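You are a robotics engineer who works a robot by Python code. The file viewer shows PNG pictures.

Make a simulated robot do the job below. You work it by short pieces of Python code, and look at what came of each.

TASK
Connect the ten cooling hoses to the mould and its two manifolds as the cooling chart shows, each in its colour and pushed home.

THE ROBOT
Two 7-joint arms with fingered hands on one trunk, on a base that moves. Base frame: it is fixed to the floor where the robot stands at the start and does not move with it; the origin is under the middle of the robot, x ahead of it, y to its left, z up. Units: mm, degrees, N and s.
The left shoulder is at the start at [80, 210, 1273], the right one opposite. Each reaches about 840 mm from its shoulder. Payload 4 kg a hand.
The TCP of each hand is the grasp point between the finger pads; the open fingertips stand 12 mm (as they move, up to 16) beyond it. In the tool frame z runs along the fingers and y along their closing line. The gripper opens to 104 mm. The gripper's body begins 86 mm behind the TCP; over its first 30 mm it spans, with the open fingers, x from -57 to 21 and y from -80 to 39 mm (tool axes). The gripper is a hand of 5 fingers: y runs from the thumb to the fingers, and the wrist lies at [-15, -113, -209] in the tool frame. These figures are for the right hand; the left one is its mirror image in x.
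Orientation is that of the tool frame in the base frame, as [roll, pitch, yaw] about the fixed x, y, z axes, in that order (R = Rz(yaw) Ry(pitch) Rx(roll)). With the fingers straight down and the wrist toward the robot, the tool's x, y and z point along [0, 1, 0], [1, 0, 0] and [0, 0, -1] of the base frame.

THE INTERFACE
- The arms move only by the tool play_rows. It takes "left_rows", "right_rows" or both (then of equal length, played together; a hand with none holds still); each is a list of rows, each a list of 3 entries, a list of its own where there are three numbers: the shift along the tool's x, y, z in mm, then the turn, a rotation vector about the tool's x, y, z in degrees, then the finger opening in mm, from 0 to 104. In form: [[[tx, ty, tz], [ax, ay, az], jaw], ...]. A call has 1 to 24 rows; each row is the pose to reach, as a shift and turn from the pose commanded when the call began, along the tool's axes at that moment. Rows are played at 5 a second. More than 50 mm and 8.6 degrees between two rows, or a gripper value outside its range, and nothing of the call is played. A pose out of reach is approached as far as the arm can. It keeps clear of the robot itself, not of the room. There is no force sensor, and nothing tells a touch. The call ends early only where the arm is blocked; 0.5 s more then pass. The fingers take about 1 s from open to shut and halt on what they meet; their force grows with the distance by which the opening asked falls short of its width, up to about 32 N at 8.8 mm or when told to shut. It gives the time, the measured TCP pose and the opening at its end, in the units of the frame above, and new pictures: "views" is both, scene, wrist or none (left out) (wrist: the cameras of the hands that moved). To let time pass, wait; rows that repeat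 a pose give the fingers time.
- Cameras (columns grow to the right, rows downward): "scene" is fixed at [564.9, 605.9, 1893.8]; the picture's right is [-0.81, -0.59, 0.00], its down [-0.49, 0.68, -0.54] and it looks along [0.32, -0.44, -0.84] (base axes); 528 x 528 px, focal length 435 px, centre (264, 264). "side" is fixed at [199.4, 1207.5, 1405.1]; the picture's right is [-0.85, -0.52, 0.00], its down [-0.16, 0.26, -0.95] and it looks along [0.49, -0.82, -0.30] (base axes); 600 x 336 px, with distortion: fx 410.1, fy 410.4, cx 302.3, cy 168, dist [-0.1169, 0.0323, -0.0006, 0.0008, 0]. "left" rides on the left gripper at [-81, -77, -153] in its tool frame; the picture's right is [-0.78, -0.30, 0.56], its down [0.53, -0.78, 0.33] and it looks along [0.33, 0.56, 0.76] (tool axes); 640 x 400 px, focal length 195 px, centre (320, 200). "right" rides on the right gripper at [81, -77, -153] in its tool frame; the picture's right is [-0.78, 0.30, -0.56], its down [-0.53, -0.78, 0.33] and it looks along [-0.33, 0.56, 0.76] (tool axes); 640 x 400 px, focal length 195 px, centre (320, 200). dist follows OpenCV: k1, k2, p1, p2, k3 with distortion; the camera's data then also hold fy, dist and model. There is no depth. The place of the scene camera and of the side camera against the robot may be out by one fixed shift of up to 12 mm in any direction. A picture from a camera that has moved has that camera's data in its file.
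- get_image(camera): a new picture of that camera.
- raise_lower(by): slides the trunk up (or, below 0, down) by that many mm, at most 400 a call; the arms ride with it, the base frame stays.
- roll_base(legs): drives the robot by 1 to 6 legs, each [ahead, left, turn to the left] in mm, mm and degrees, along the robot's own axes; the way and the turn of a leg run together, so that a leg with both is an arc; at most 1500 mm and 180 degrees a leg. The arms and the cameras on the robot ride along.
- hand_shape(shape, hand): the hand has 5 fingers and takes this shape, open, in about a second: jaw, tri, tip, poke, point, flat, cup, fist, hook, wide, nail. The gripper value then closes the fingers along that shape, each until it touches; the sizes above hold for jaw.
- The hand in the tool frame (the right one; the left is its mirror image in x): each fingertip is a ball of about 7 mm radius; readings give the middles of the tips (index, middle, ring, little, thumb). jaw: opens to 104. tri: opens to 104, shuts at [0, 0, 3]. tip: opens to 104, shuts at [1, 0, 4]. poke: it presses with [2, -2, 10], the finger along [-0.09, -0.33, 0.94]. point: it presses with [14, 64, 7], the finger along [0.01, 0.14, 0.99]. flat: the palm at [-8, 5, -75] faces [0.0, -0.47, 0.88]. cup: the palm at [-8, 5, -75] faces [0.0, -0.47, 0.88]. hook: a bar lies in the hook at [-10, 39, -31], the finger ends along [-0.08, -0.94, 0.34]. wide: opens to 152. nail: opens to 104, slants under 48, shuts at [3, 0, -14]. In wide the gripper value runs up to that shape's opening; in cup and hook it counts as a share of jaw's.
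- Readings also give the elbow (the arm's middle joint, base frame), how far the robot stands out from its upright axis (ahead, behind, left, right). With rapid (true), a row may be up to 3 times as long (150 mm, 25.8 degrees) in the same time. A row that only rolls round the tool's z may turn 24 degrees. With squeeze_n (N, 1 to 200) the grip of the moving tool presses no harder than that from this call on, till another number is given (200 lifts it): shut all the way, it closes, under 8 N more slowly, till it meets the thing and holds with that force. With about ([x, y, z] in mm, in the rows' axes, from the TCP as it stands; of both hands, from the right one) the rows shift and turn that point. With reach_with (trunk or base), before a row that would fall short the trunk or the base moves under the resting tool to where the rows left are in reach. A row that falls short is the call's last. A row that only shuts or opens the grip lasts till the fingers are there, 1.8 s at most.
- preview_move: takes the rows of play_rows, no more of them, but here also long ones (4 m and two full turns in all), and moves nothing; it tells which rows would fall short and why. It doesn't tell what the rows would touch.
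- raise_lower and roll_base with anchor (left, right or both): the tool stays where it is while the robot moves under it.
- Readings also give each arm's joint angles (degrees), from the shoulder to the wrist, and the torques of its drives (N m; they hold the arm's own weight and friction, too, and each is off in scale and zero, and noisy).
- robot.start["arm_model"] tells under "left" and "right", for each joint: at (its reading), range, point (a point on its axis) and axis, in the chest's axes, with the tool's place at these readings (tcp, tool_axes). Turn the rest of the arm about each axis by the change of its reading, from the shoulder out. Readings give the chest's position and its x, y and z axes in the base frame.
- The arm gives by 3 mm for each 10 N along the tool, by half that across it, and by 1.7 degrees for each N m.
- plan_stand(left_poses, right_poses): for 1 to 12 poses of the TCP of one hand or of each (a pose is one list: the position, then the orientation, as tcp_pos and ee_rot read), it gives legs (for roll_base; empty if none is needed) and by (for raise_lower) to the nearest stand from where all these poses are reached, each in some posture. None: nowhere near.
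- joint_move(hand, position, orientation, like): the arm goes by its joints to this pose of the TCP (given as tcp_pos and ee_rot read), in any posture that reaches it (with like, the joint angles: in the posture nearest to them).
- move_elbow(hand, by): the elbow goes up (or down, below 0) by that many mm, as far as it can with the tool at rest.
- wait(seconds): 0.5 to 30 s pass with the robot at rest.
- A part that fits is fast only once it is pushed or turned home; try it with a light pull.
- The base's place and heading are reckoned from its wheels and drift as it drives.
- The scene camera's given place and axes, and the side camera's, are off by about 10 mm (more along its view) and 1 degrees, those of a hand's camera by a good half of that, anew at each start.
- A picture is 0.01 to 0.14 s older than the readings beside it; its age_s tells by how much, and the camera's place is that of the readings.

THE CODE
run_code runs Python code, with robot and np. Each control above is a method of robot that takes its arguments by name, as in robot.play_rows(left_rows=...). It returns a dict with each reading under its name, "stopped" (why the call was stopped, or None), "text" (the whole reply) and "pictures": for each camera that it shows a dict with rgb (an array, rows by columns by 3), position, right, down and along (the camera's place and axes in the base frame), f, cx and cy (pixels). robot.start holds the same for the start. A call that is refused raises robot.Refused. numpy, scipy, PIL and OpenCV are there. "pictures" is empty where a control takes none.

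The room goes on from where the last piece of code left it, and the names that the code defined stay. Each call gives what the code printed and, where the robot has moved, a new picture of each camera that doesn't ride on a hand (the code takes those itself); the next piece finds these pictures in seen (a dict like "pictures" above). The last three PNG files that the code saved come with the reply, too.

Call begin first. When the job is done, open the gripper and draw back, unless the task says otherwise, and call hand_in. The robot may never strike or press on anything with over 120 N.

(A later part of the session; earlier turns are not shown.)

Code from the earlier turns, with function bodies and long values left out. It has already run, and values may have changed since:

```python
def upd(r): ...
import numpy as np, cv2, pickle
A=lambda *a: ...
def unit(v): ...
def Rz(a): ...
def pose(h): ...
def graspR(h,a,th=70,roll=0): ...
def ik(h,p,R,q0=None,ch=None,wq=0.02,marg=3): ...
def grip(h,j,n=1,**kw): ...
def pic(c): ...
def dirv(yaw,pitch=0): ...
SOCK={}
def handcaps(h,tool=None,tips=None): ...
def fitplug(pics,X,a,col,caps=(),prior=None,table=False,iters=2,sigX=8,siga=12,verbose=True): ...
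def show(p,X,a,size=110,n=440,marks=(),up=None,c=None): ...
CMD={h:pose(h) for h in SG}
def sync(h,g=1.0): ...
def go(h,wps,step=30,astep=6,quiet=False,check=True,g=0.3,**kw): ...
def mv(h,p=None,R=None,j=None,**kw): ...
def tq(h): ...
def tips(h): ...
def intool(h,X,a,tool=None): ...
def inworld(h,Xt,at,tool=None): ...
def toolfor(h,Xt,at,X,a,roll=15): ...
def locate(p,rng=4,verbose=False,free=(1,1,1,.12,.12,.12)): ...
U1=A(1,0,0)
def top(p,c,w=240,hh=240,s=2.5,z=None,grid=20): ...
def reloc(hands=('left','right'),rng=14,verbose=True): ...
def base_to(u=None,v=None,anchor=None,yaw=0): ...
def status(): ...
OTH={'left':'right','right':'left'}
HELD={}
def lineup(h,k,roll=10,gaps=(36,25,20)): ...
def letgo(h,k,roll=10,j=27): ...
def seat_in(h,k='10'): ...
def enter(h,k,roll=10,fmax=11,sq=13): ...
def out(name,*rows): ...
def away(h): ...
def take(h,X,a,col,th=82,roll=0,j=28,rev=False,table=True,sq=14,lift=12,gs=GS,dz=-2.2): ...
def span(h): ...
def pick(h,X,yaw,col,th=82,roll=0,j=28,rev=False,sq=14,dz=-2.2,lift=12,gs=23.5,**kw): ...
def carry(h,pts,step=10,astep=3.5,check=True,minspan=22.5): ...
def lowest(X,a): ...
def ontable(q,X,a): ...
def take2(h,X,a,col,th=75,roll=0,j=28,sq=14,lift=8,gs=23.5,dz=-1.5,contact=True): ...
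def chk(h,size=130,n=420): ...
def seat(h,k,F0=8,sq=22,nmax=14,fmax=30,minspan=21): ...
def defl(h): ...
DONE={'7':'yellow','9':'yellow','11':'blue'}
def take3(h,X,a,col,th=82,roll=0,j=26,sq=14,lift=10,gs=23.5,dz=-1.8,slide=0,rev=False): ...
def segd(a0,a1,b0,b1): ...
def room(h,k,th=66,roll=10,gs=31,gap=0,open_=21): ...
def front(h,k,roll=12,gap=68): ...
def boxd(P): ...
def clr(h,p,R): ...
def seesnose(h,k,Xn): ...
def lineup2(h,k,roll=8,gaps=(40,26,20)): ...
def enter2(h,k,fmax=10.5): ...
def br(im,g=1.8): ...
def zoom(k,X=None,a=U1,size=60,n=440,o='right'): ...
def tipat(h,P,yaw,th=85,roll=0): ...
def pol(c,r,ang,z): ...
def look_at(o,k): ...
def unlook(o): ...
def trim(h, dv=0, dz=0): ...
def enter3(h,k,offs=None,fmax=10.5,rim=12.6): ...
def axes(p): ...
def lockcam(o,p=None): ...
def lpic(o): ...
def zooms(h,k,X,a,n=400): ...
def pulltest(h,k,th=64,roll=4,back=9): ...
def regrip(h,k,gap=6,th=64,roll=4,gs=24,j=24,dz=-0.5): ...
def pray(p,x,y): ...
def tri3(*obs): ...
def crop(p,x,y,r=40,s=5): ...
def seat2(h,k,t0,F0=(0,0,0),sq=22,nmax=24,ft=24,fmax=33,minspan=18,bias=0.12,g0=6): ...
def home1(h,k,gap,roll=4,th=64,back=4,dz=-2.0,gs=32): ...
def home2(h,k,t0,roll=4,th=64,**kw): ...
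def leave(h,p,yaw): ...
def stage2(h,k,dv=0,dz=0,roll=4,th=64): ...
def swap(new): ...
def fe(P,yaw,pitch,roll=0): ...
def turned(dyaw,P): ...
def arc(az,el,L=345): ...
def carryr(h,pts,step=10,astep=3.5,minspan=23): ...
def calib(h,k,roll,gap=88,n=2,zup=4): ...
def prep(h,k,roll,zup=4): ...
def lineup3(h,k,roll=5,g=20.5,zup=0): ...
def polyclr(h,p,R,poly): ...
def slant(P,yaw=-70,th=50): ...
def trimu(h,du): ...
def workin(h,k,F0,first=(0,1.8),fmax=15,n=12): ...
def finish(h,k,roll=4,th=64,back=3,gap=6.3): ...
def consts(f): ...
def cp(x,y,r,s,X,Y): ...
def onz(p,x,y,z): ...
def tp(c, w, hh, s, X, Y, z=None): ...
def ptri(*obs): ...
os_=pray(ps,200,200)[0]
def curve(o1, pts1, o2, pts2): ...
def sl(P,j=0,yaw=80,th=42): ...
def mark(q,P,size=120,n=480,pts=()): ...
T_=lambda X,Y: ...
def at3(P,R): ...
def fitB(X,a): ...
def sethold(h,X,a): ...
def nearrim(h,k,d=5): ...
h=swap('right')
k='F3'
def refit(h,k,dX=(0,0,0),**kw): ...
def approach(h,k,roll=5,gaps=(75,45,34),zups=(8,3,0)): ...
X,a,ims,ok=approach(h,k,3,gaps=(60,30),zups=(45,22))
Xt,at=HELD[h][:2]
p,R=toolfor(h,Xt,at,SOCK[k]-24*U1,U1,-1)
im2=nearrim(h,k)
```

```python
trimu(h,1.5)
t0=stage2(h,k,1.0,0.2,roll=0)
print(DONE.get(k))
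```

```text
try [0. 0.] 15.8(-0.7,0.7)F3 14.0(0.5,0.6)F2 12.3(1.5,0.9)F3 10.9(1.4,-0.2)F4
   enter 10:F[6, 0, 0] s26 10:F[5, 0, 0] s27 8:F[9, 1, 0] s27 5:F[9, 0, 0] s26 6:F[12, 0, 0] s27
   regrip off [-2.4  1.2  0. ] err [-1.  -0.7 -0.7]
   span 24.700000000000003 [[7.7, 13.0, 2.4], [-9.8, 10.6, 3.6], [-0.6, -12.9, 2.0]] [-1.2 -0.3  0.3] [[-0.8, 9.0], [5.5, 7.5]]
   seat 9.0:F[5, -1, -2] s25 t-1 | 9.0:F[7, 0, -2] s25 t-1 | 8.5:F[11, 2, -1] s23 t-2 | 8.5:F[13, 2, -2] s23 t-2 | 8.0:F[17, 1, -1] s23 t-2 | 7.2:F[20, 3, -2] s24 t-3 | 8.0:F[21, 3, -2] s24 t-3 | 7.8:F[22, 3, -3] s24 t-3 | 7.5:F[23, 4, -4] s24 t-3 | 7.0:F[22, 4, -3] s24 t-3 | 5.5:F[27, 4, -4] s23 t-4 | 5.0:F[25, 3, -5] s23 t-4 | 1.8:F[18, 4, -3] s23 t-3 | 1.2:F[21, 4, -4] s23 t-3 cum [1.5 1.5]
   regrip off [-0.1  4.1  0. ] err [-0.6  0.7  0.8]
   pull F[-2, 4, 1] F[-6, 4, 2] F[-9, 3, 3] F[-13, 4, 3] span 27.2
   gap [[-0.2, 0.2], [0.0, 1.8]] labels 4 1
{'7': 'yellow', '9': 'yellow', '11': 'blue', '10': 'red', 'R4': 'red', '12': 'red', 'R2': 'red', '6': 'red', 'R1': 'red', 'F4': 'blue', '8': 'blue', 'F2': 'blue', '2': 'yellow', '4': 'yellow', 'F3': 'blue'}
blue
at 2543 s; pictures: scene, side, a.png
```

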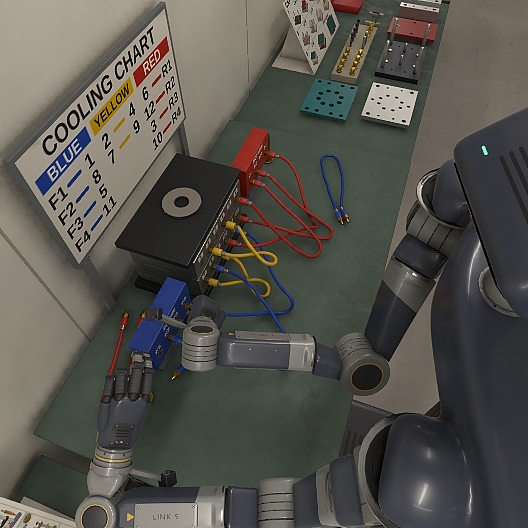

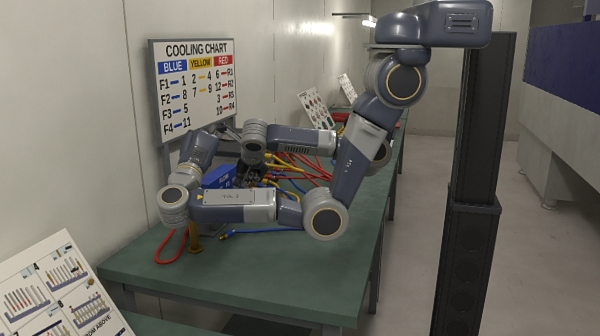

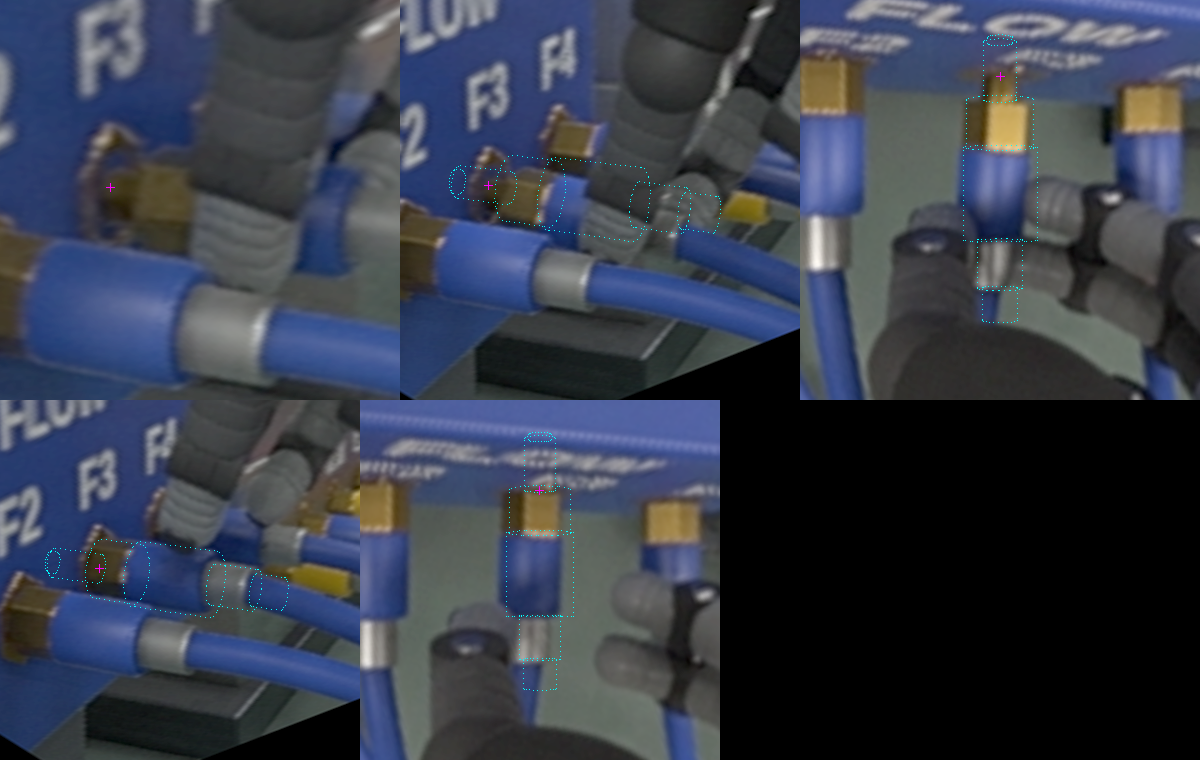

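```python
leave(h,(900,130,1080),40)
q=locate(pic(h)); ps=pic('scene'); status()
out('a.png',[top(q,(920,150),340,340,1.7),top(ps,(920,150),340,340,1.7)])
```

```text
right [ 900.5  129.8 1080.9] q [-86.  40.  48. 102. -68. -99.  66.] elbow [ 553.5   90.9 1095. ]
left [ 698.1  628.8 1390.4] q [ 70.  -5.   4. 122.  -9.  40.  34.] elbow [ 546.3  285.  1037.1]
at 2548 s; pictures: scene, side, a.png
```

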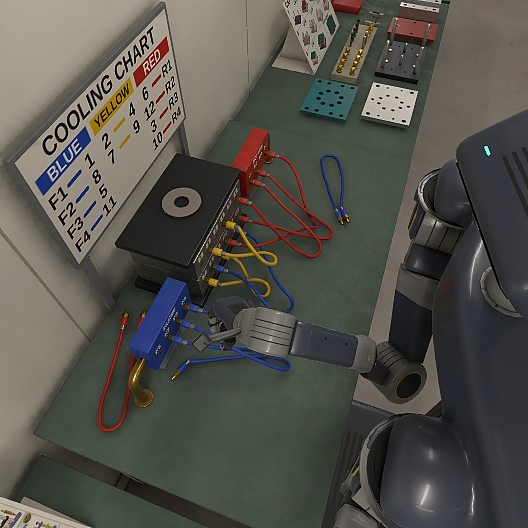

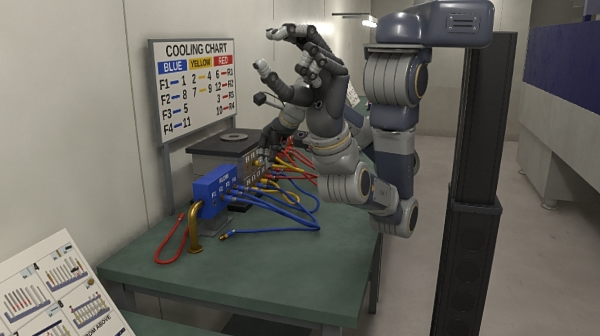

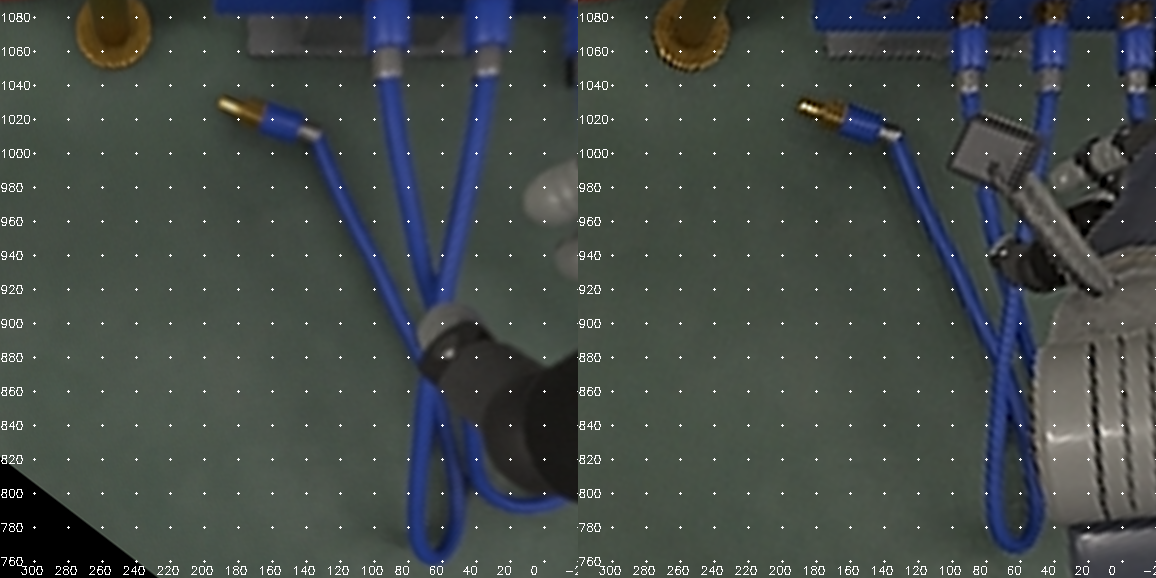

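```python
def ft(P,yaw,th=78,roll=12,j=0):
    R=graspR(h,dirv(yaw),th,roll); return (P-R@A(0,0,3.5),R,j)
for roll in [12,-12]:
    p,R,_=ft(A(958,90,861),25,roll=roll); print(roll,(R[:,2]).round(2),min(clr(h,p,R)),ik(h,p,R)[1].round(1))
F2h=np.array([[1047,125.4,961],[1000,125.4,961],[960,107,945],[930,90,920],[900,72,895]],float)
p,R,_=ft(A(958,90,861),25,roll=-12); print(polyclr(h,p,R,F2h[:2]),polyclr(h,p,R,F2h))
p,R,_=ft(A(958,90,861),25,roll=12); print(polyclr(h,p,R,F2h[:2]),polyclr(h,p,R,F2h))
```

```text
12 [ 0.1  0.3 -1. ] 42.0 0.0
-12 [ 0.3 -0.1 -1. ] 71.0 0.0
53.606884563183996 -15.594866459215368
45.67677068543752 -9.884257210463684
at 2548 s; pictures: none, as the robot has not moved
```

```python
c0=A(760,55,0)
def arcp(ang,r=205,z=860): return A(c0[0]+r*np.cos(np.radians(ang)),c0[1]+r*np.sin(np.radians(ang)),z)
go(h,[ft(A(915,185,1020),25,roll=-10),ft(A(940,160,885),25,roll=-10),ft(A(956,86,880),25,roll=-10),ft(A(956,84,860.5),25,roll=-10)],step=10,quiet=True)
q=pic(h); i1=top(q,(970,130),200,200,2)
go(h,[ft(arcp(an,200,860.5),25+(an-10)*0.5,roll=-8) for an in (20,32,45,58,70)],step=7,quiet=True)
q=pic(h); i2=top(q,(880,260),200,200,2)
go(h,[ft(arcp(66,200,900),50,roll=-4),ft(A(860,200,1030),40,roll=0,j=26)],step=10,quiet=True)
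q=pic(h); i3=top(q,(900,230),300,300,4/3)
out('a.png',[i1,i2,i3]); status()
```

```text
right [ 861.1  199.4 1034.5] q [ -85.   35.   33.   89.  -61. -107.   85.] elbow [ 562.6   63.8 1081.2]
left [ 697.4  628.9 1390. ] q [ 70.  -5.   4. 122.  -9.  40.  34.] elbow [ 546.3  285.  1037.1]
at 2568 s; pictures: scene, side, a.png
```

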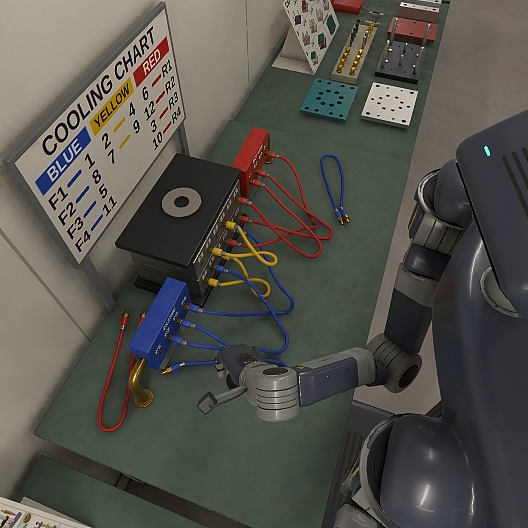

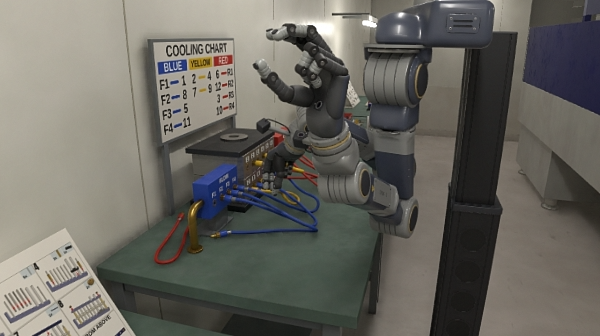

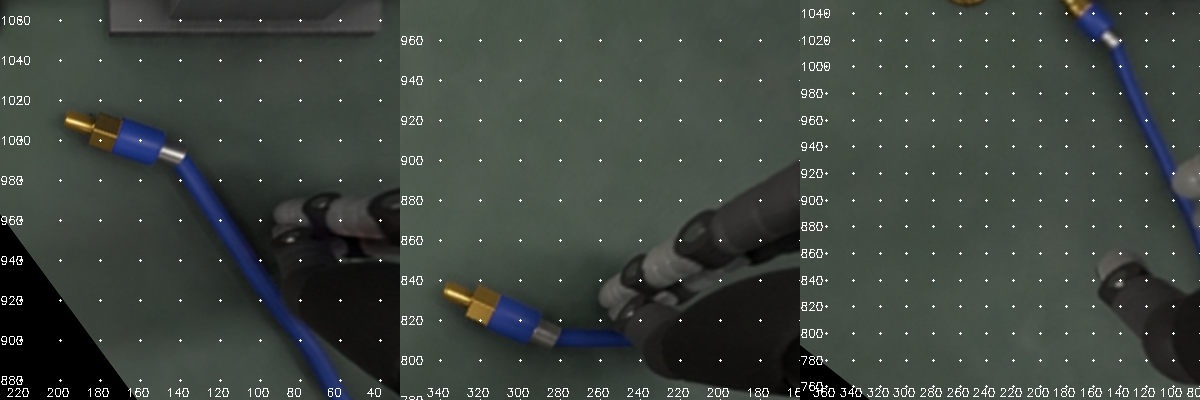

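```python
mv(h,A(900,215,1000),graspR(h,dirv(5),77,0),26,quiet=True)
q=locate(pic(h)); ps=pic('scene')
out('a.png',[top(q,(940,150),300,300,1.9),top(ps,(940,150),300,300,1.9)])
```

```text
at 2570 s; pictures: scene, side, a.png
```

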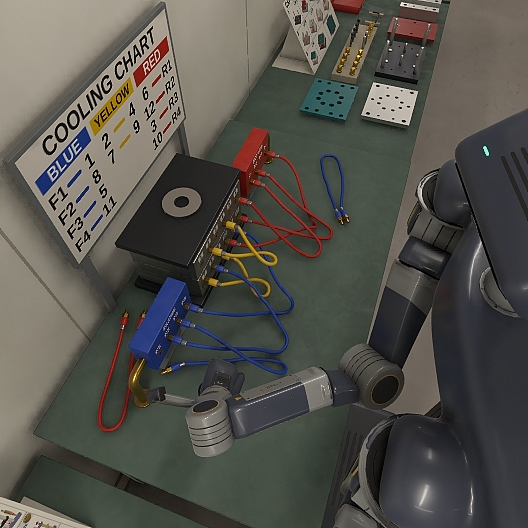

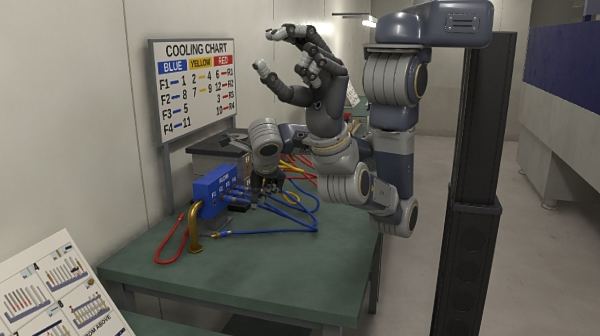

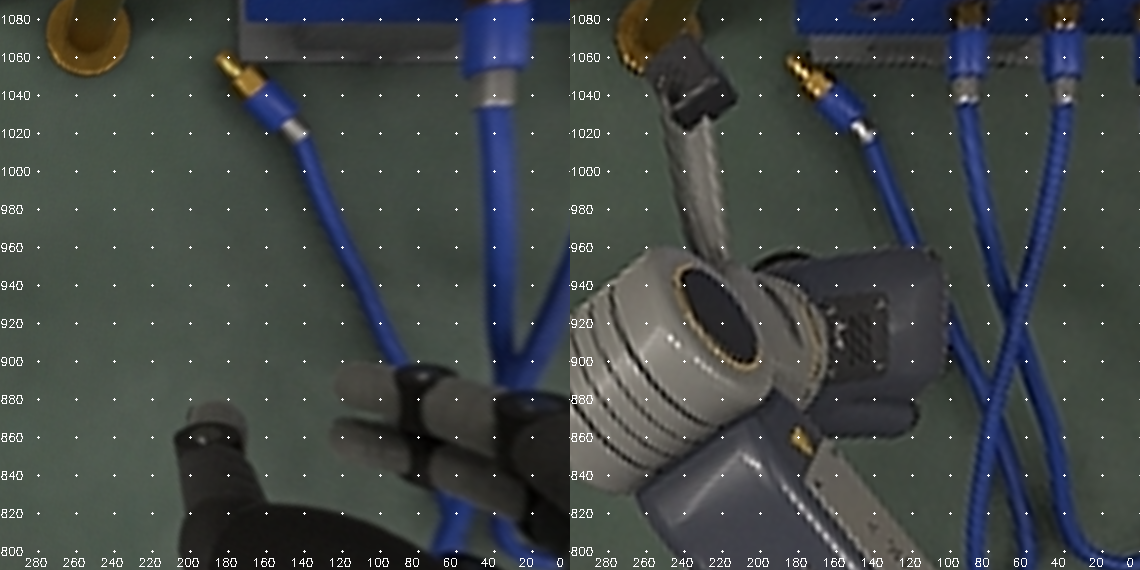

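```python
c0=A(765,55,0)
go(h,[ft(A(945,175,890),10,77,0,26),ft(A(964,122,884),10,77,0,26),ft(A(966,123,860),10,77,0,26)],step=8,quiet=True)
q=pic(h); i1=top(q,(990,140),200,200,2)
go(h,[ft(arcp(an,212,860),10+(an-19)*0.8,77,0,26) for an in (28,40,52)],step=6,quiet=True)
q=pic(h); i2=top(q,(930,270),200,200,2)
out('a.png',[i1,i2]); status()
```

```text
right [898.7 218.3 867.6] q [-81.  33.  40.  59. -60. -83. 110.] elbow [ 570.6   55.1 1071.9]
left [ 698.1  629.1 1390.7] q [ 70.  -5.   4. 122.  -9.  40.  34.] elbow [ 543.8  280.3 1036.2]
at 2581 s; pictures: scene, side, a.png
```

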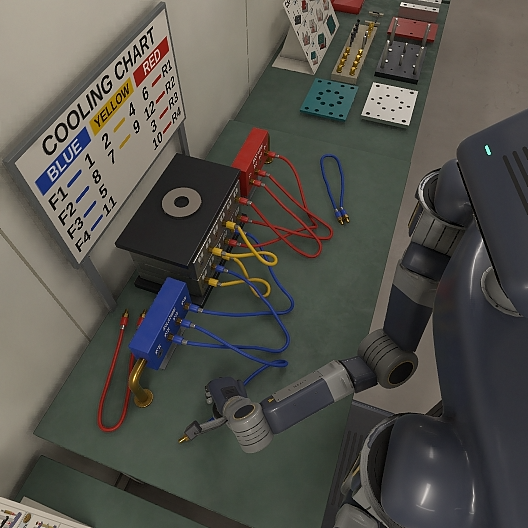

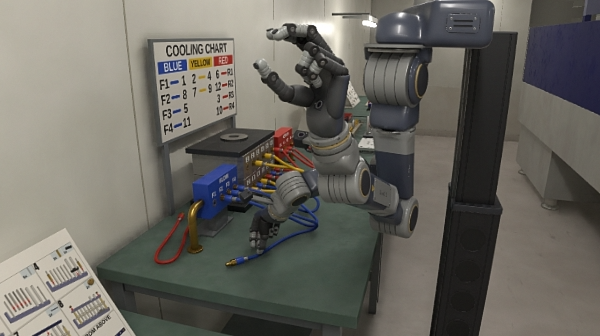

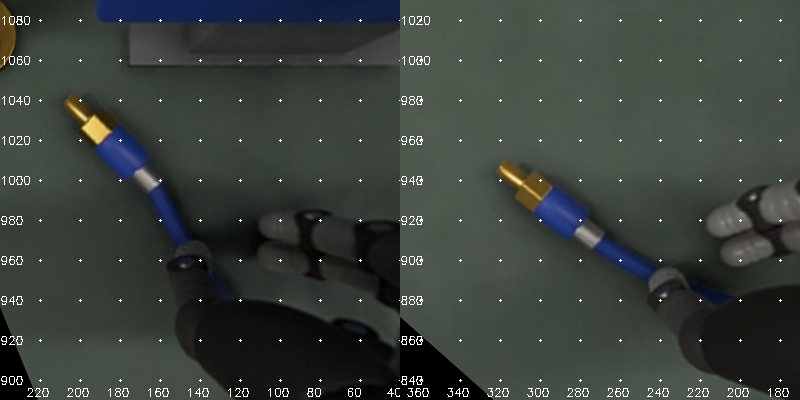

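```python
def tipsw(h):
    p,R=pose(h)[:2]; return np.array([p+R@np.array(t) for t in tips(h)])
print(tipsw(h).round(1))
P=arcp(52,212,865.5)
go(h,[ft(P+A(0,0,-1.5),40,78,7,26),ft(P,40,80,16,26)],step=2,astep=3,quiet=True,check=False)
print(tipsw(h).round(1))
q=pic(h); i1=top(q,(930,250),200,200,2)
out('a.png',[i1])
```

```text
[[918.  207.6 865.5]
 [904.1 198.  861.9]
 [887.4 233.7 864.8]]
[[913.1 213.7 859.4]
 [898.5 204.  856.9]
 [880.9 238.2 870.5]]
at 2583 s; pictures: scene, side, a.png
```

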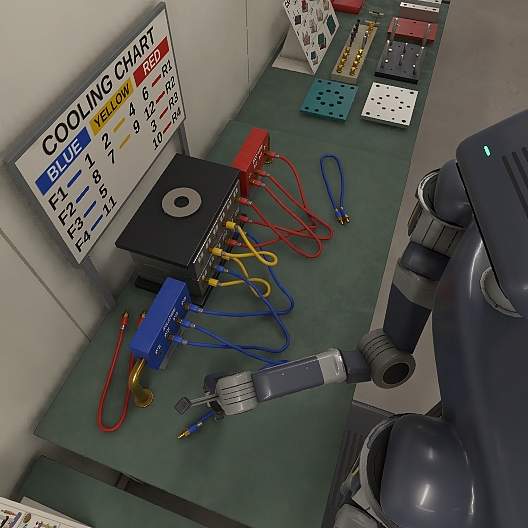

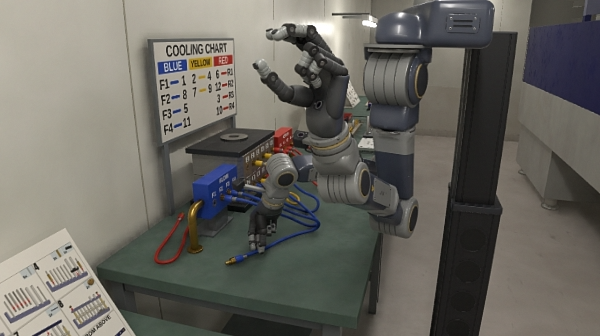

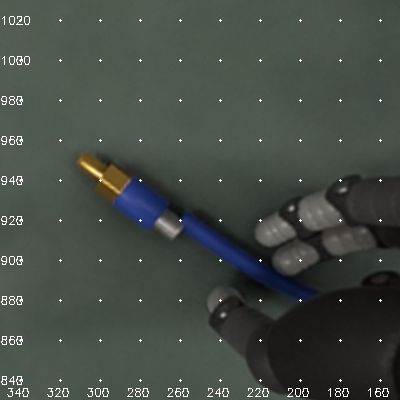

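```python
def fitB(X,a,col='blue'):
    q=pic(h)
    X,a=fitplug([q],X,a,col,caps=handcaps(h),table=True,verbose=False)[:2]
    a=unit(A(a[0],a[1],0)); n=np.cross(A(0,0,1),a)
    T=tipsw(h)-X
    print('B',X.round(1),'yaw %.0f'%np.degrees(np.arctan2(a[1],a[0])),'tips s,lat,z',np.c_[T@a,T@n,T[:,2]+X[2]].round(1).tolist())
    return X,a,br(show(q,X,a,size=130,n=360,c=X-35*a),1.3)
def tipto(i,X,a,s,lat,z,dyaw,th=77,roll=0,j=26,**kw):
    yaw=np.degrees(np.arctan2(a[1],a[0]))+dyaw; n=np.cross(A(0,0,1),a)
    R=graspR(h,dirv(yaw),th,roll); P=X+s*a+lat*n; P[2]=z
    go(h,[(P-R@np.array(tips(h)[i]),R,j)],step=4,astep=3,quiet=True,check=False)
X,a,i0=fitB(A(945,298,860),dirv(53))
tipto(1,X,a,-95,-12.5,858,-20,roll=3)
X,a,i1=fitB(X,a)
tipto(1,X,a,-70,-12,858,-22,roll=2)
X,a,i2=fitB(X,a)
out('a.png',[i0,i1,i2])
```

```text
B [941.8 297.5 858.5] yaw 53 tips s,lat,z [[-84.2, -27.5, 859.4], [-100.8, -21.7, 856.9], [-84.1, 13.0, 870.5]]
B [938.2 300.9 857.6] yaw 51 tips s,lat,z [[-78.3, -27.3, 862.5], [-93.9, -23.7, 859.3], [-74.3, 14.5, 863.7]]
B [930.6 308.1 858.9] yaw 52 tips s,lat,z [[-56.3, -26.5, 861.7], [-72.8, -20.6, 857.4], [-48.9, 14.8, 862.3]]
at 2587 s; pictures: scene, side, a.png
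```

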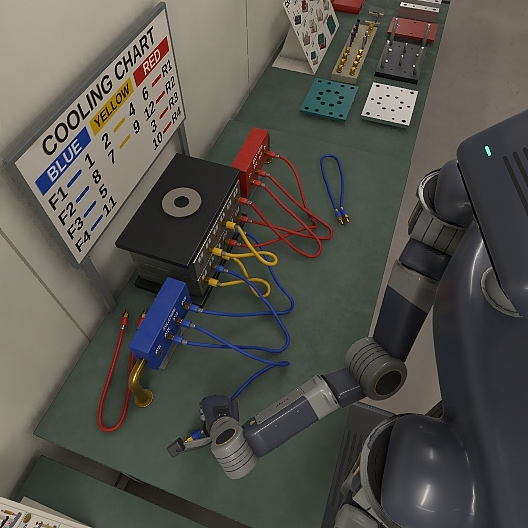

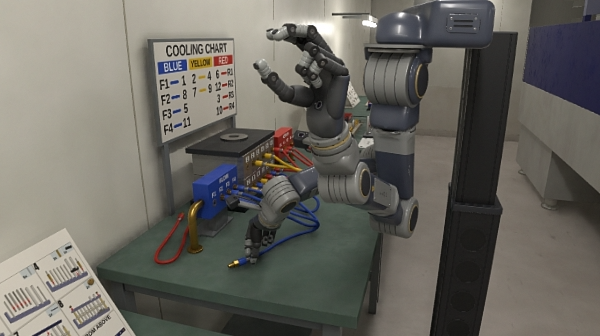

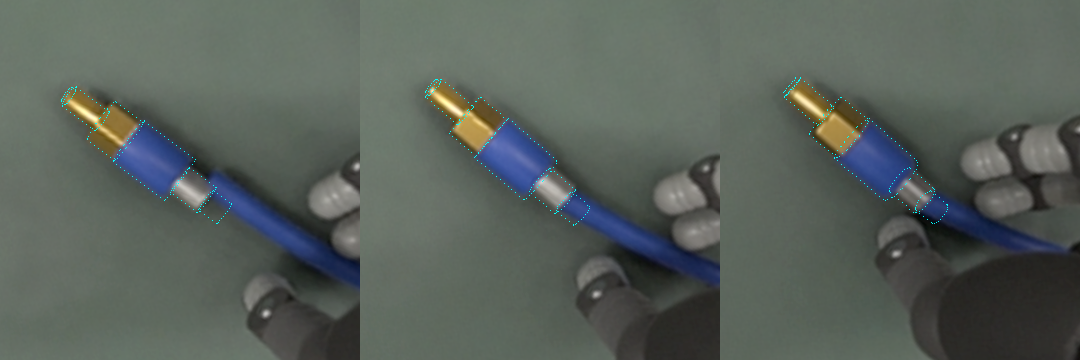

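```python
grip(h,30,n=2)
tipto(1,X,a,-56,-16,858,-18,roll=1,j=30)
X,a,i0=fitB(X,a)
tipto(1,X,a,-43,-13,858,-18,roll=1,j=30)
X,a,i1=fitB(X,a)
tipto(0,X,a,-21,-16.5,861,8,roll=0,j=30)
X,a,i2=fitB(X,a)
out('a.png',[i0,i1,i2]); status()
```

```text
B [930.5 307.  859.1] yaw 52 tips s,lat,z [[-38.7, -19.0, 862.3], [-55.6, -15.2, 858.6], [-33.2, 25.9, 861.7]]
B [928.4 309.3 859.1] yaw 51 tips s,lat,z [[-27.6, -20.1, 860.9], [-43.8, -13.5, 857.7], [-22.4, 24.8, 860.5]]
B [927.4 309.5 859.3] yaw 53 tips s,lat,z [[-21.1, -15.5, 861.5], [-38.7, -18.6, 856.7], [-34.9, 27.5, 859.7]]
right [903.3 286.5 863.4] q [-80.  35.  38.  54. -58. -69.  95.] elbow [ 576.1   63.2 1081. ]
left [ 697.3  628.9 1389.9] q [ 70.  -5.   4. 122.  -9.  40.  34.] elbow [ 543.8  280.3 1036.2]
at 2592 s; pictures: scene, side, a.png
```

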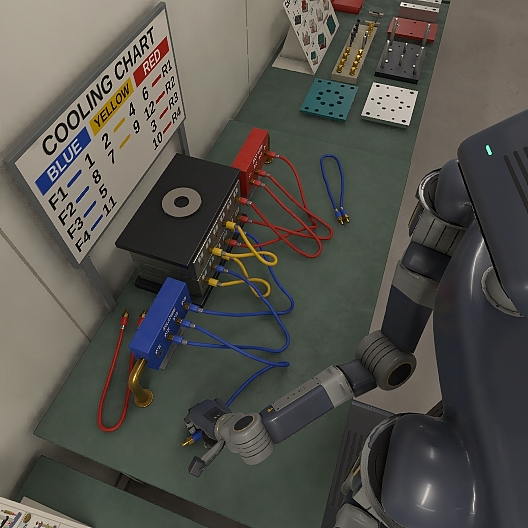

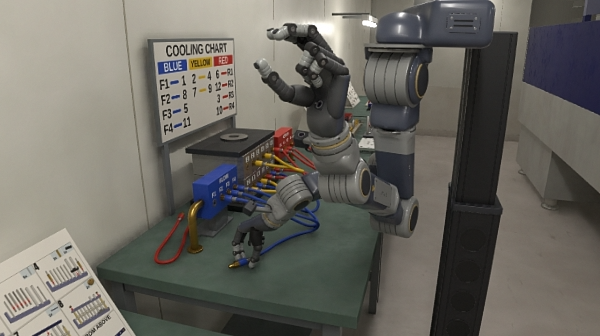

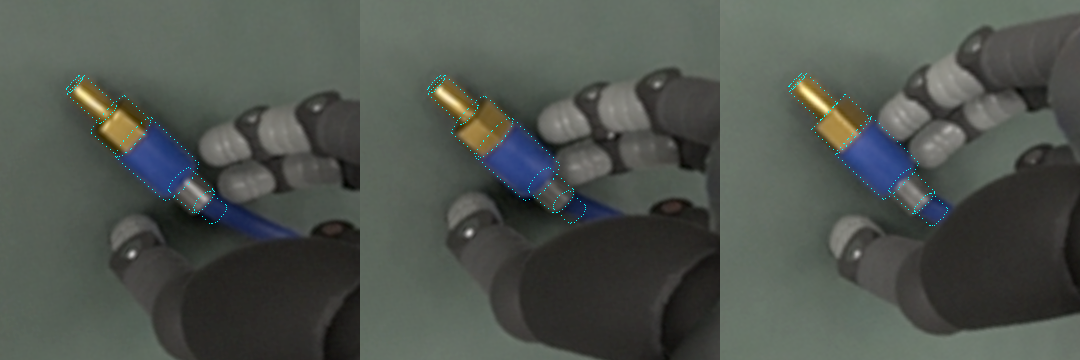

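```python
tipto(0,X,a,-15,-16.3,860.5,6,th=79,roll=0,j=26)
X,a,i0=fitB(X,a)
tipto(0,X,a,-15,-17,860.3,0,th=79,roll=0,j=24)
grip(h,0,n=3,squeeze_n=14); print(span(h),tips(h))
X,a,i1=fitB(X,a)
out('a.png',[i0,i1])
```

```text
B [920.6 316.5 858.8] yaw 60 tips s,lat,z [[-18.8, -21.7, 861.5], [-37.1, -18.3, 859.1], [-26.7, 19.6, 860.8]]
26.65 [[8.6, 11.7, 4.4], [-9.1, 15.2, 2.6], [-0.2, -13.2, 1.9]]
B [911.5 321.6 858.6] yaw 70 tips s,lat,z [[-19.0, -16.6, 859.5], [-37.0, -17.2, 857.9], [-24.0, 9.5, 860.3]]
at 2596 s; pictures: scene, side, a.png
```

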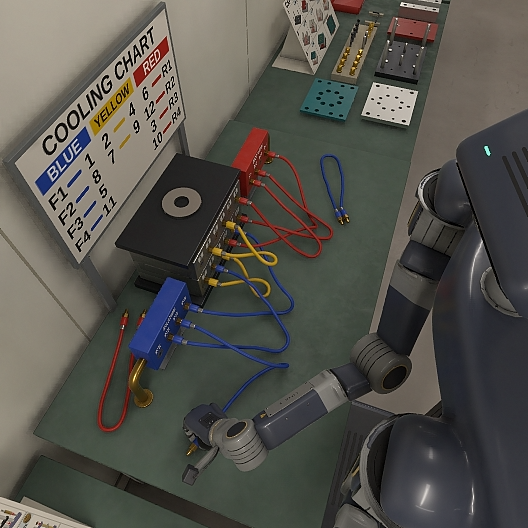

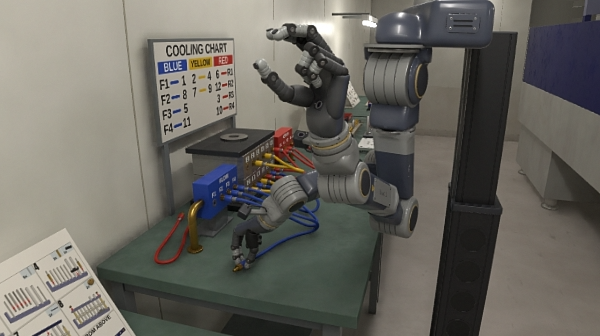

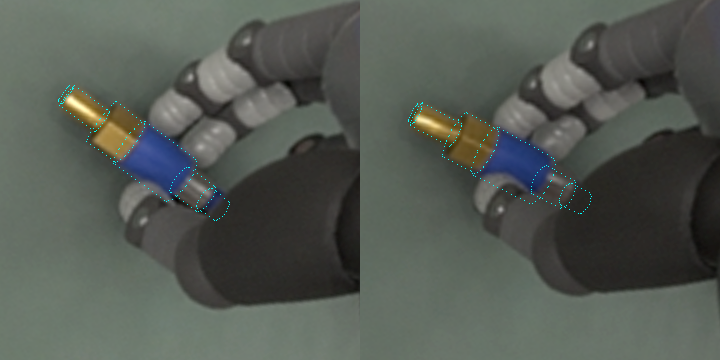

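```python
grip(h,22,n=3)
p,R=pose(h)[:2]
R_=Rz(4)@CMD[h][1]
go(h,[(CMD[h][0]+4.5*a,R_,22)],step=3,quiet=True,check=False)
grip(h,0,n=3,squeeze_n=14); print(span(h),tips(h))
X,a,i1=fitB(X,a)
HELD[h]=(*intool(h,X,a),'blue'); print(HELD[h])
sync(h)
carry(h,[(X+A(0,0,25),a,0)],minspan=23.5,step=6)
q=pic(h); i2=br(show(q,*inworld(h,*HELD[h][:2]),size=130,n=360),1.3)
out('a.png',[i1,i2])
```

```text
29.05 [[8.3, 12.3, 4.7], [-7.7, 15.4, 3.0], [0.1, -15.2, 1.9]]
B [912.5 322.1 858.8] yaw 71 tips s,lat,z [[-14.3, -17.5, 861.1], [-30.6, -18.8, 859.7], [-19.9, 10.8, 862.3]]
(array([20. , -6.6,  9.3]), array([ 1. , -0.1,  0.2]), 'blue')
   spans [28.3] at [905.1 301.6 884.8] q [-79.  37.  37.  56. -56. -70.  86.]
at 2601 s; pictures: scene, side, a.png
```

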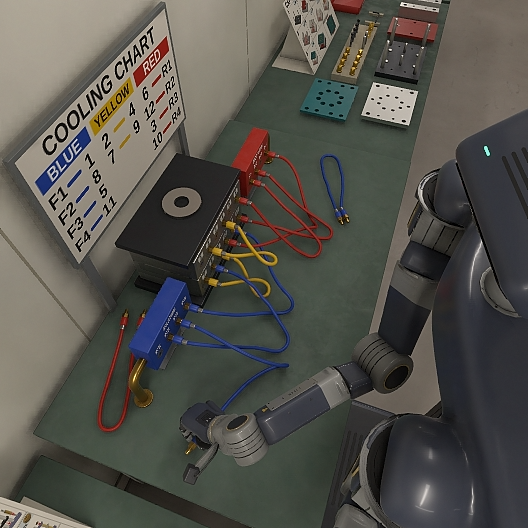

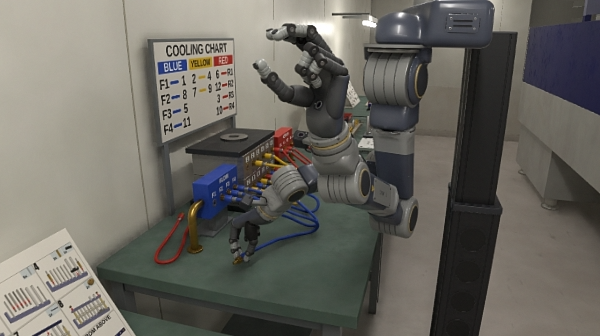

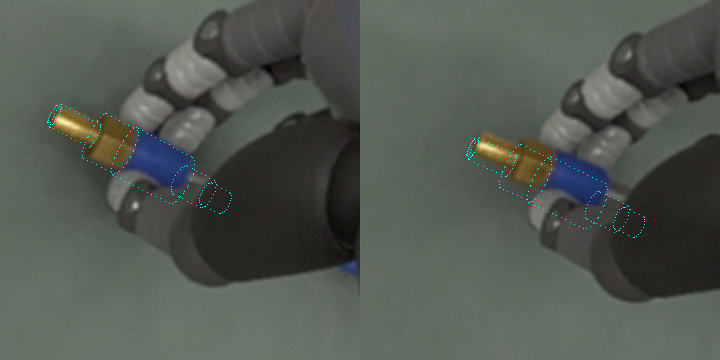

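```python
k='5'
carry(h,[(A(920,280,980),dirv(50,5),0),(A(915,200,1090),dirv(20,12),0),(A(910,100,1130),dirv(5,12),0)],minspan=23.5,step=12,astep=4)
upd(robot.move_elbow(hand=h,by=-60))
ps=pic('scene'); pd=pic('side'); i1=crop(pd,290,190,70,4)
base_to(470,-60)
ps=pic('scene'); pd=pic('side'); status(); print(span(h))
out('a.png',[i1,crop(pd,290,180,70,4)])
```

```text
spans [28.1, 27.1, 27.6] at [ 888.7   93.5 1127.7] q [ -89.   56.   56.   95.  -95. -105.   98.]
base [460.5 -54.7  -0.1] None
right [ 874.5  -80.4 1127.8] q [ -82.   49.   44.   94.  -87. -114.   98.] elbow [ 561.2  -48.1 1123.2]
left [ 688.1  455.2 1390.2] q [ 71.  -5.   4. 122.  -9.  40.  34.] elbow [ 531.9  113.  1037.2]
27.75
at 2612 s; pictures: scene, side, a.png
```

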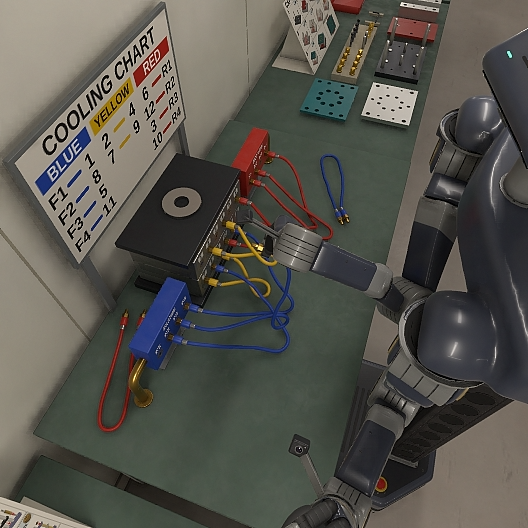

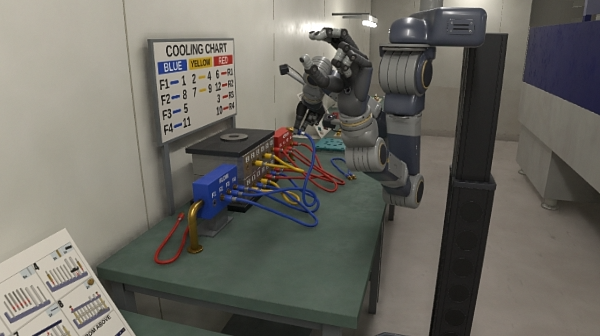

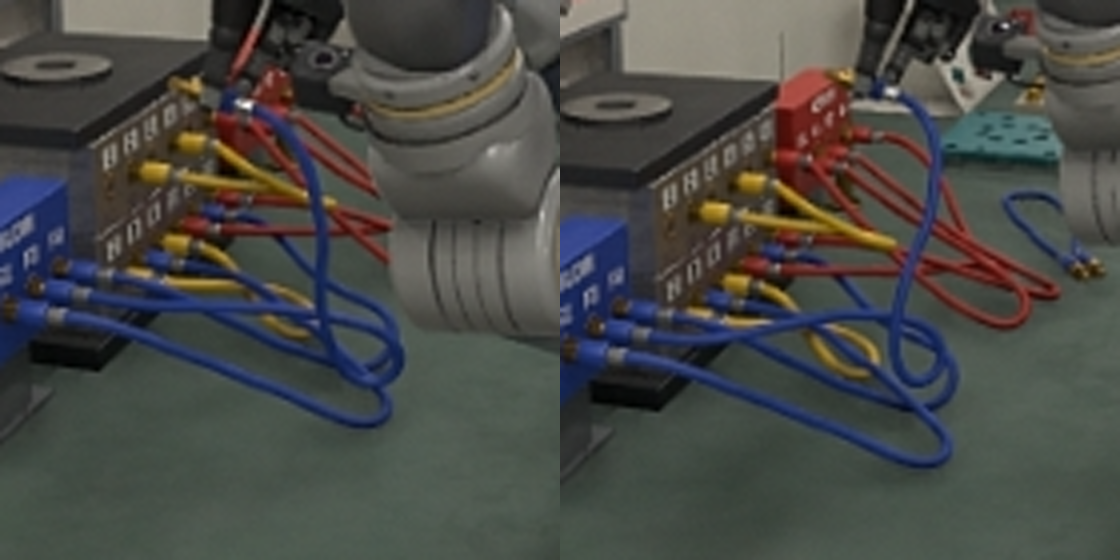

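```python
carry(h,[(A(925,-110,1075),dirv(0,8),0)],minspan=23.5,step=10,astep=4)
base_to(478,-150,anchor=h)
t0=tq(h)
ims=[]
for v in (-170,-220,-255):
    carry(h,[(A(940,v,1060),dirv(0,5),0)],minspan=24,step=8,astep=4)
    ps=pic('scene'); pd=pic('side'); ims.append(np.vstack([crop(ps,255,275,65,3),crop(pd,280,180,65,3)]))
out('a.png',ims); status()
```

```text
spans [27.8] at [ 902.5 -113.1 1077.6] q [ -82.   53.   61.   90.  -90. -102.  100.]
base [ 480.2 -150.8    0.2] None
spans [np.float64(6.0)] [[7.3, 3.2, 3.2], [-8.0, 4.7, 3.1], [-0.1, -2.0, 1.9]] at [ 918.1 -177.1 1061.7]
Traceback (most recent call last):
  File "code309", line 6, in <module>
    carry(h,[(A(940,v,1060),dirv(0,5),0)],minspan=24,step=8,astep=4)
    ~~~~~^^^^^^^^^^^^^^^^^^^^^^^^^^^^^^^^^^^^^^^^^^^^^^^^^^^^^^^^^^^
  File "code94", line 32, in carry
    if log[-1]<minspan: print('spans',log,tips(h),'at',pose(h)[0]); raise RuntimeError('grip slipping')
                                                                    ^^^^^^^^^^^^^^^^^^^^^^^^^^^^^^^^^^^
RuntimeError: grip slipping
at 2620 s; pictures: scene, side
```

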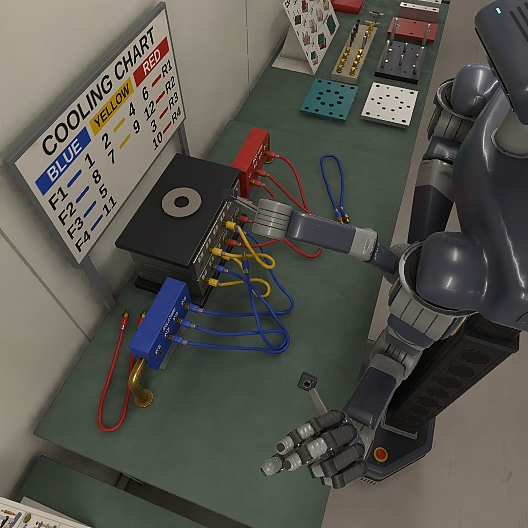

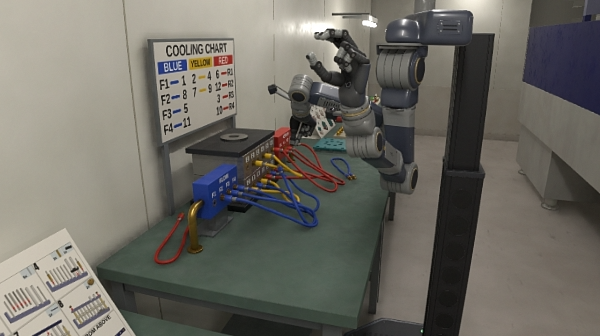

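```python
mv(h,A(890,-200,1075),graspR(h,dirv(0),77,0),26,quiet=True)
reloc((h,))
q=locate(pic(h)); ps=pic('scene'); pd=pic('side')
out('a.png',[top(q,(920,-90),300,300,1.9),top(ps,(920,-90),300,300,1.9)],[crop(pd,280,190,45,6)])
```

```text
reloc [8] [1.57, -0.02, 0.05]
reloc [8] [0.01, -0.04, 0.0]
at 2620 s; pictures: scene, side, a.png
```

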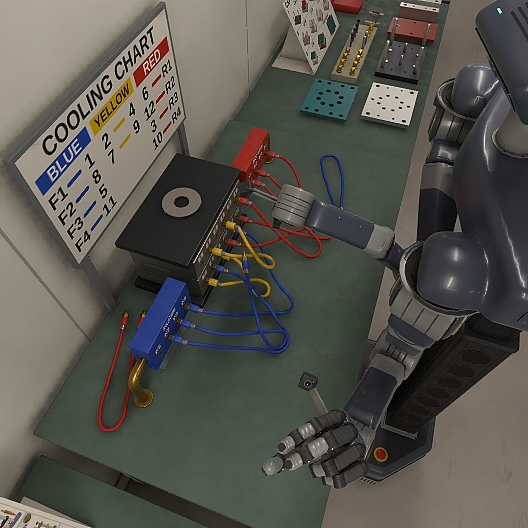

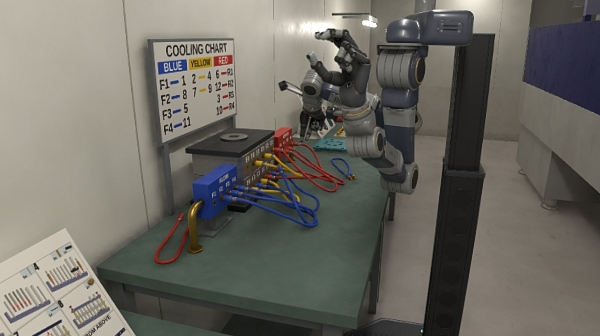

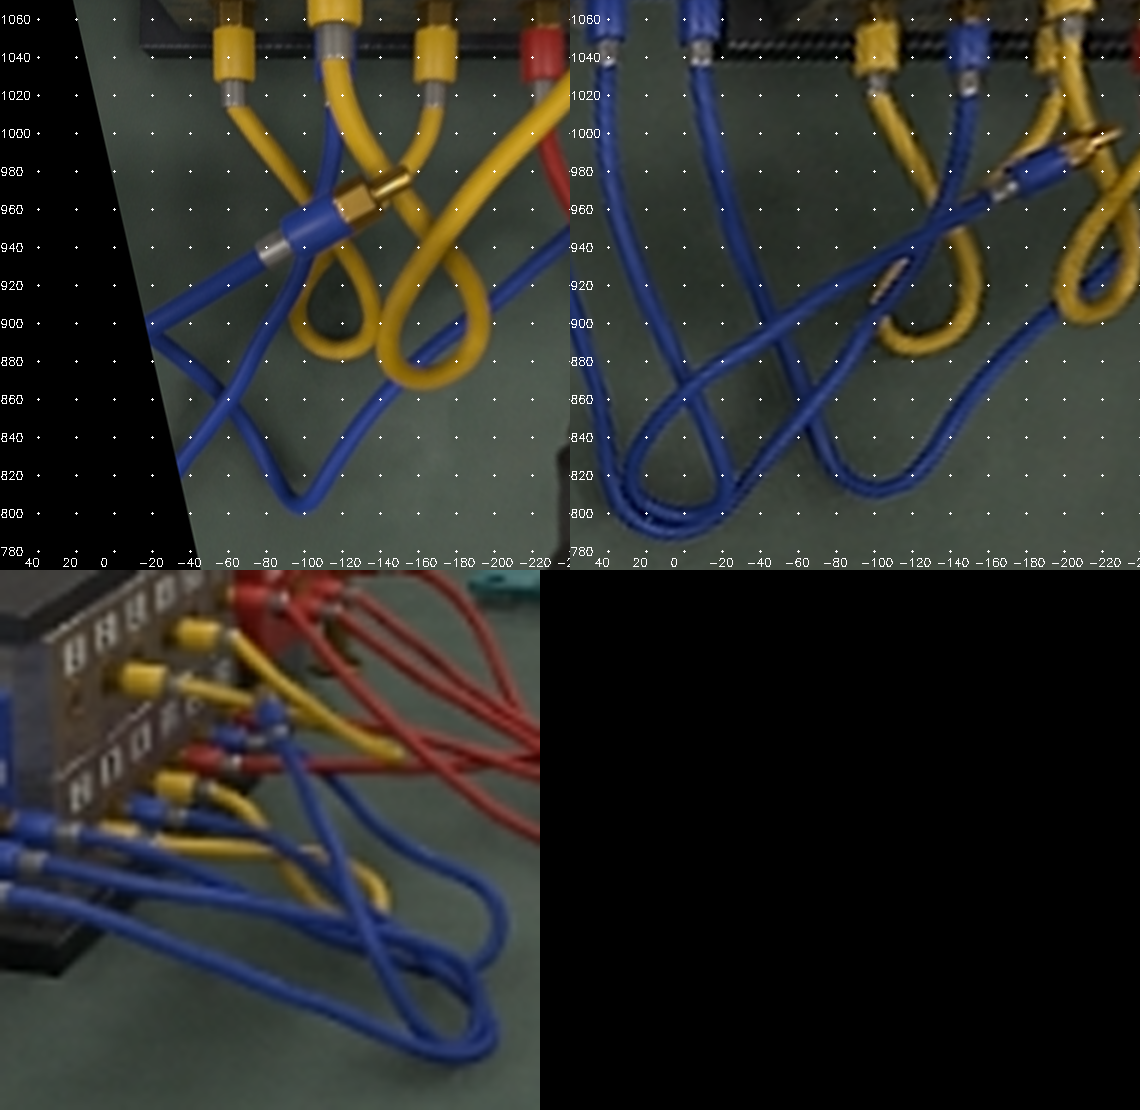

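```python
T_=lambda X,Y: tp((920,-90),300,300,1.9,X,Y)
o1=pray(q,320,200)[0]
Xa=ptri((o1,T_(374,193)),(os_,T_(1088-570,143))); Fa=ptri((o1,T_(258,256)),(os_,T_(992-570,197)))
print(Xa,Fa,np.linalg.norm(Xa-Fa))
mv(h,A(870,-290,1090),graspR(h,dirv(45),65,0),26,quiet=True)
q2=locate(pic(h))
X,a=fitplug([q,q2],Xa,unit(Xa-Fa),'blue',sigX=5,siga=8)[:2]
out('a.png',[show(q,X,a,n=400),show(q2,X,a,n=400)])
```

```text
[ 957.5 -131.9  985.8] [934.6 -90.6 980.2] 47.541442366883956
plug [ 958.4 -132.2  988.1] yaw -61.6 pitch 22.0 cost 5931.5
at 2623 s; pictures: scene, side, a.png
```

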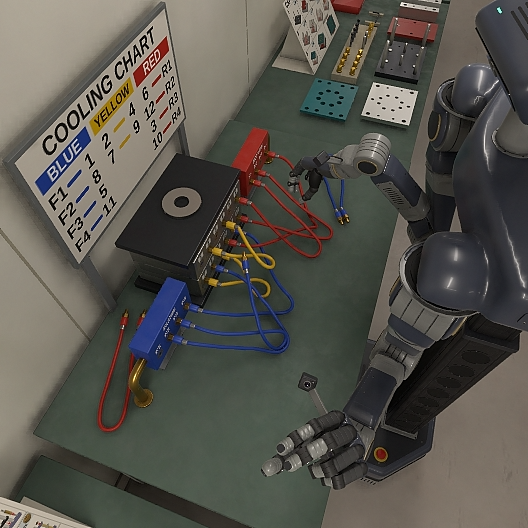

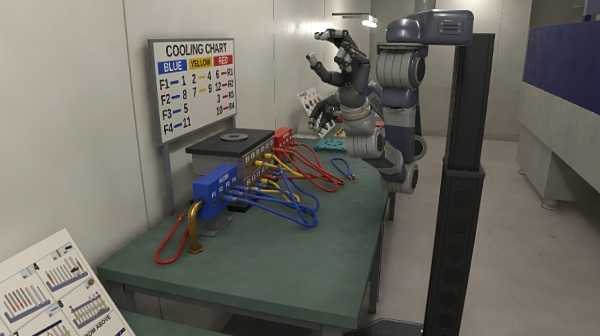

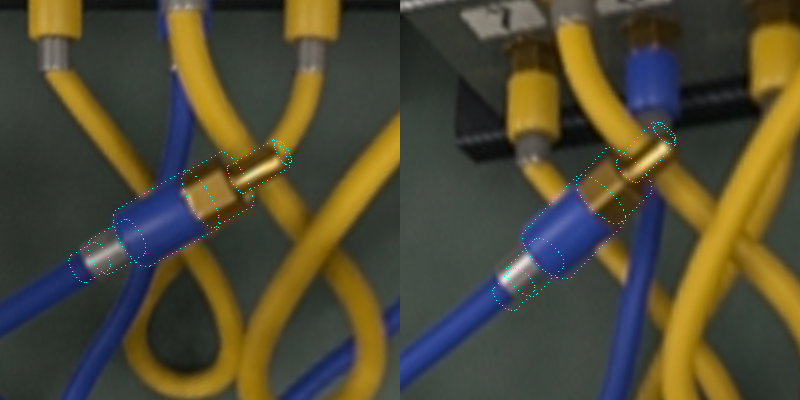

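```python
qa,qb=q,q2
mv('right',A(900,-370,1080),graspR('right',dirv(30),76,0),24,quiet=True)
h=swap('left')
mv(h,A(880,-20,1070),graspR(h,dirv(-50),60,20),26,quiet=True)
reloc((h,))
qc=locate(pic(h)); ps=pic('scene')
X,a=fitplug([qa,qb,qc],X,dirv(-61.6,12),'blue',sigX=4,siga=8)[:2]
out('a.png',[show(qa,X,a,n=400),show(qb,X,a,n=400),show(qc,X,a,n=400)]); status()
```

```text
!! jmove right None 1.3 [-79. -38.  61. 128.   0. -51. 108.] [  5. -12.   0. 128.  10. -55.  60.]
right [ 702.8 -660.  1389.6] q [ 68.  -5.   7. 122.  -9.  40.  34.] elbow [ 548.  -316.3 1034.2]
left [ 917.6   99.6 1053.5] q [ 13. -10.   2. 130.   5. -70.  55.] elbow [ 489.3   41.4 1041.5]
reloc [14] [1.42, 0.77, 0.31]
reloc [14] [-0.01, -0.03, 0.01]
plug [ 958.2 -132.3  987.7] yaw -61.9 pitch 21.5 cost 7206.8
right [ 708.1 -661.5 1389.8] q [ 68.  -5.   7. 122.  -9.  40.  34.] elbow [ 549.6 -317.7 1037.9]
left [ 878.7  -21.  1070.3] q [   2.    8.   -8.  131.    3. -108.   63.] elbow [ 588.8   61.  1034. ]
at 2646 s; pictures: scene, side, a.png
```

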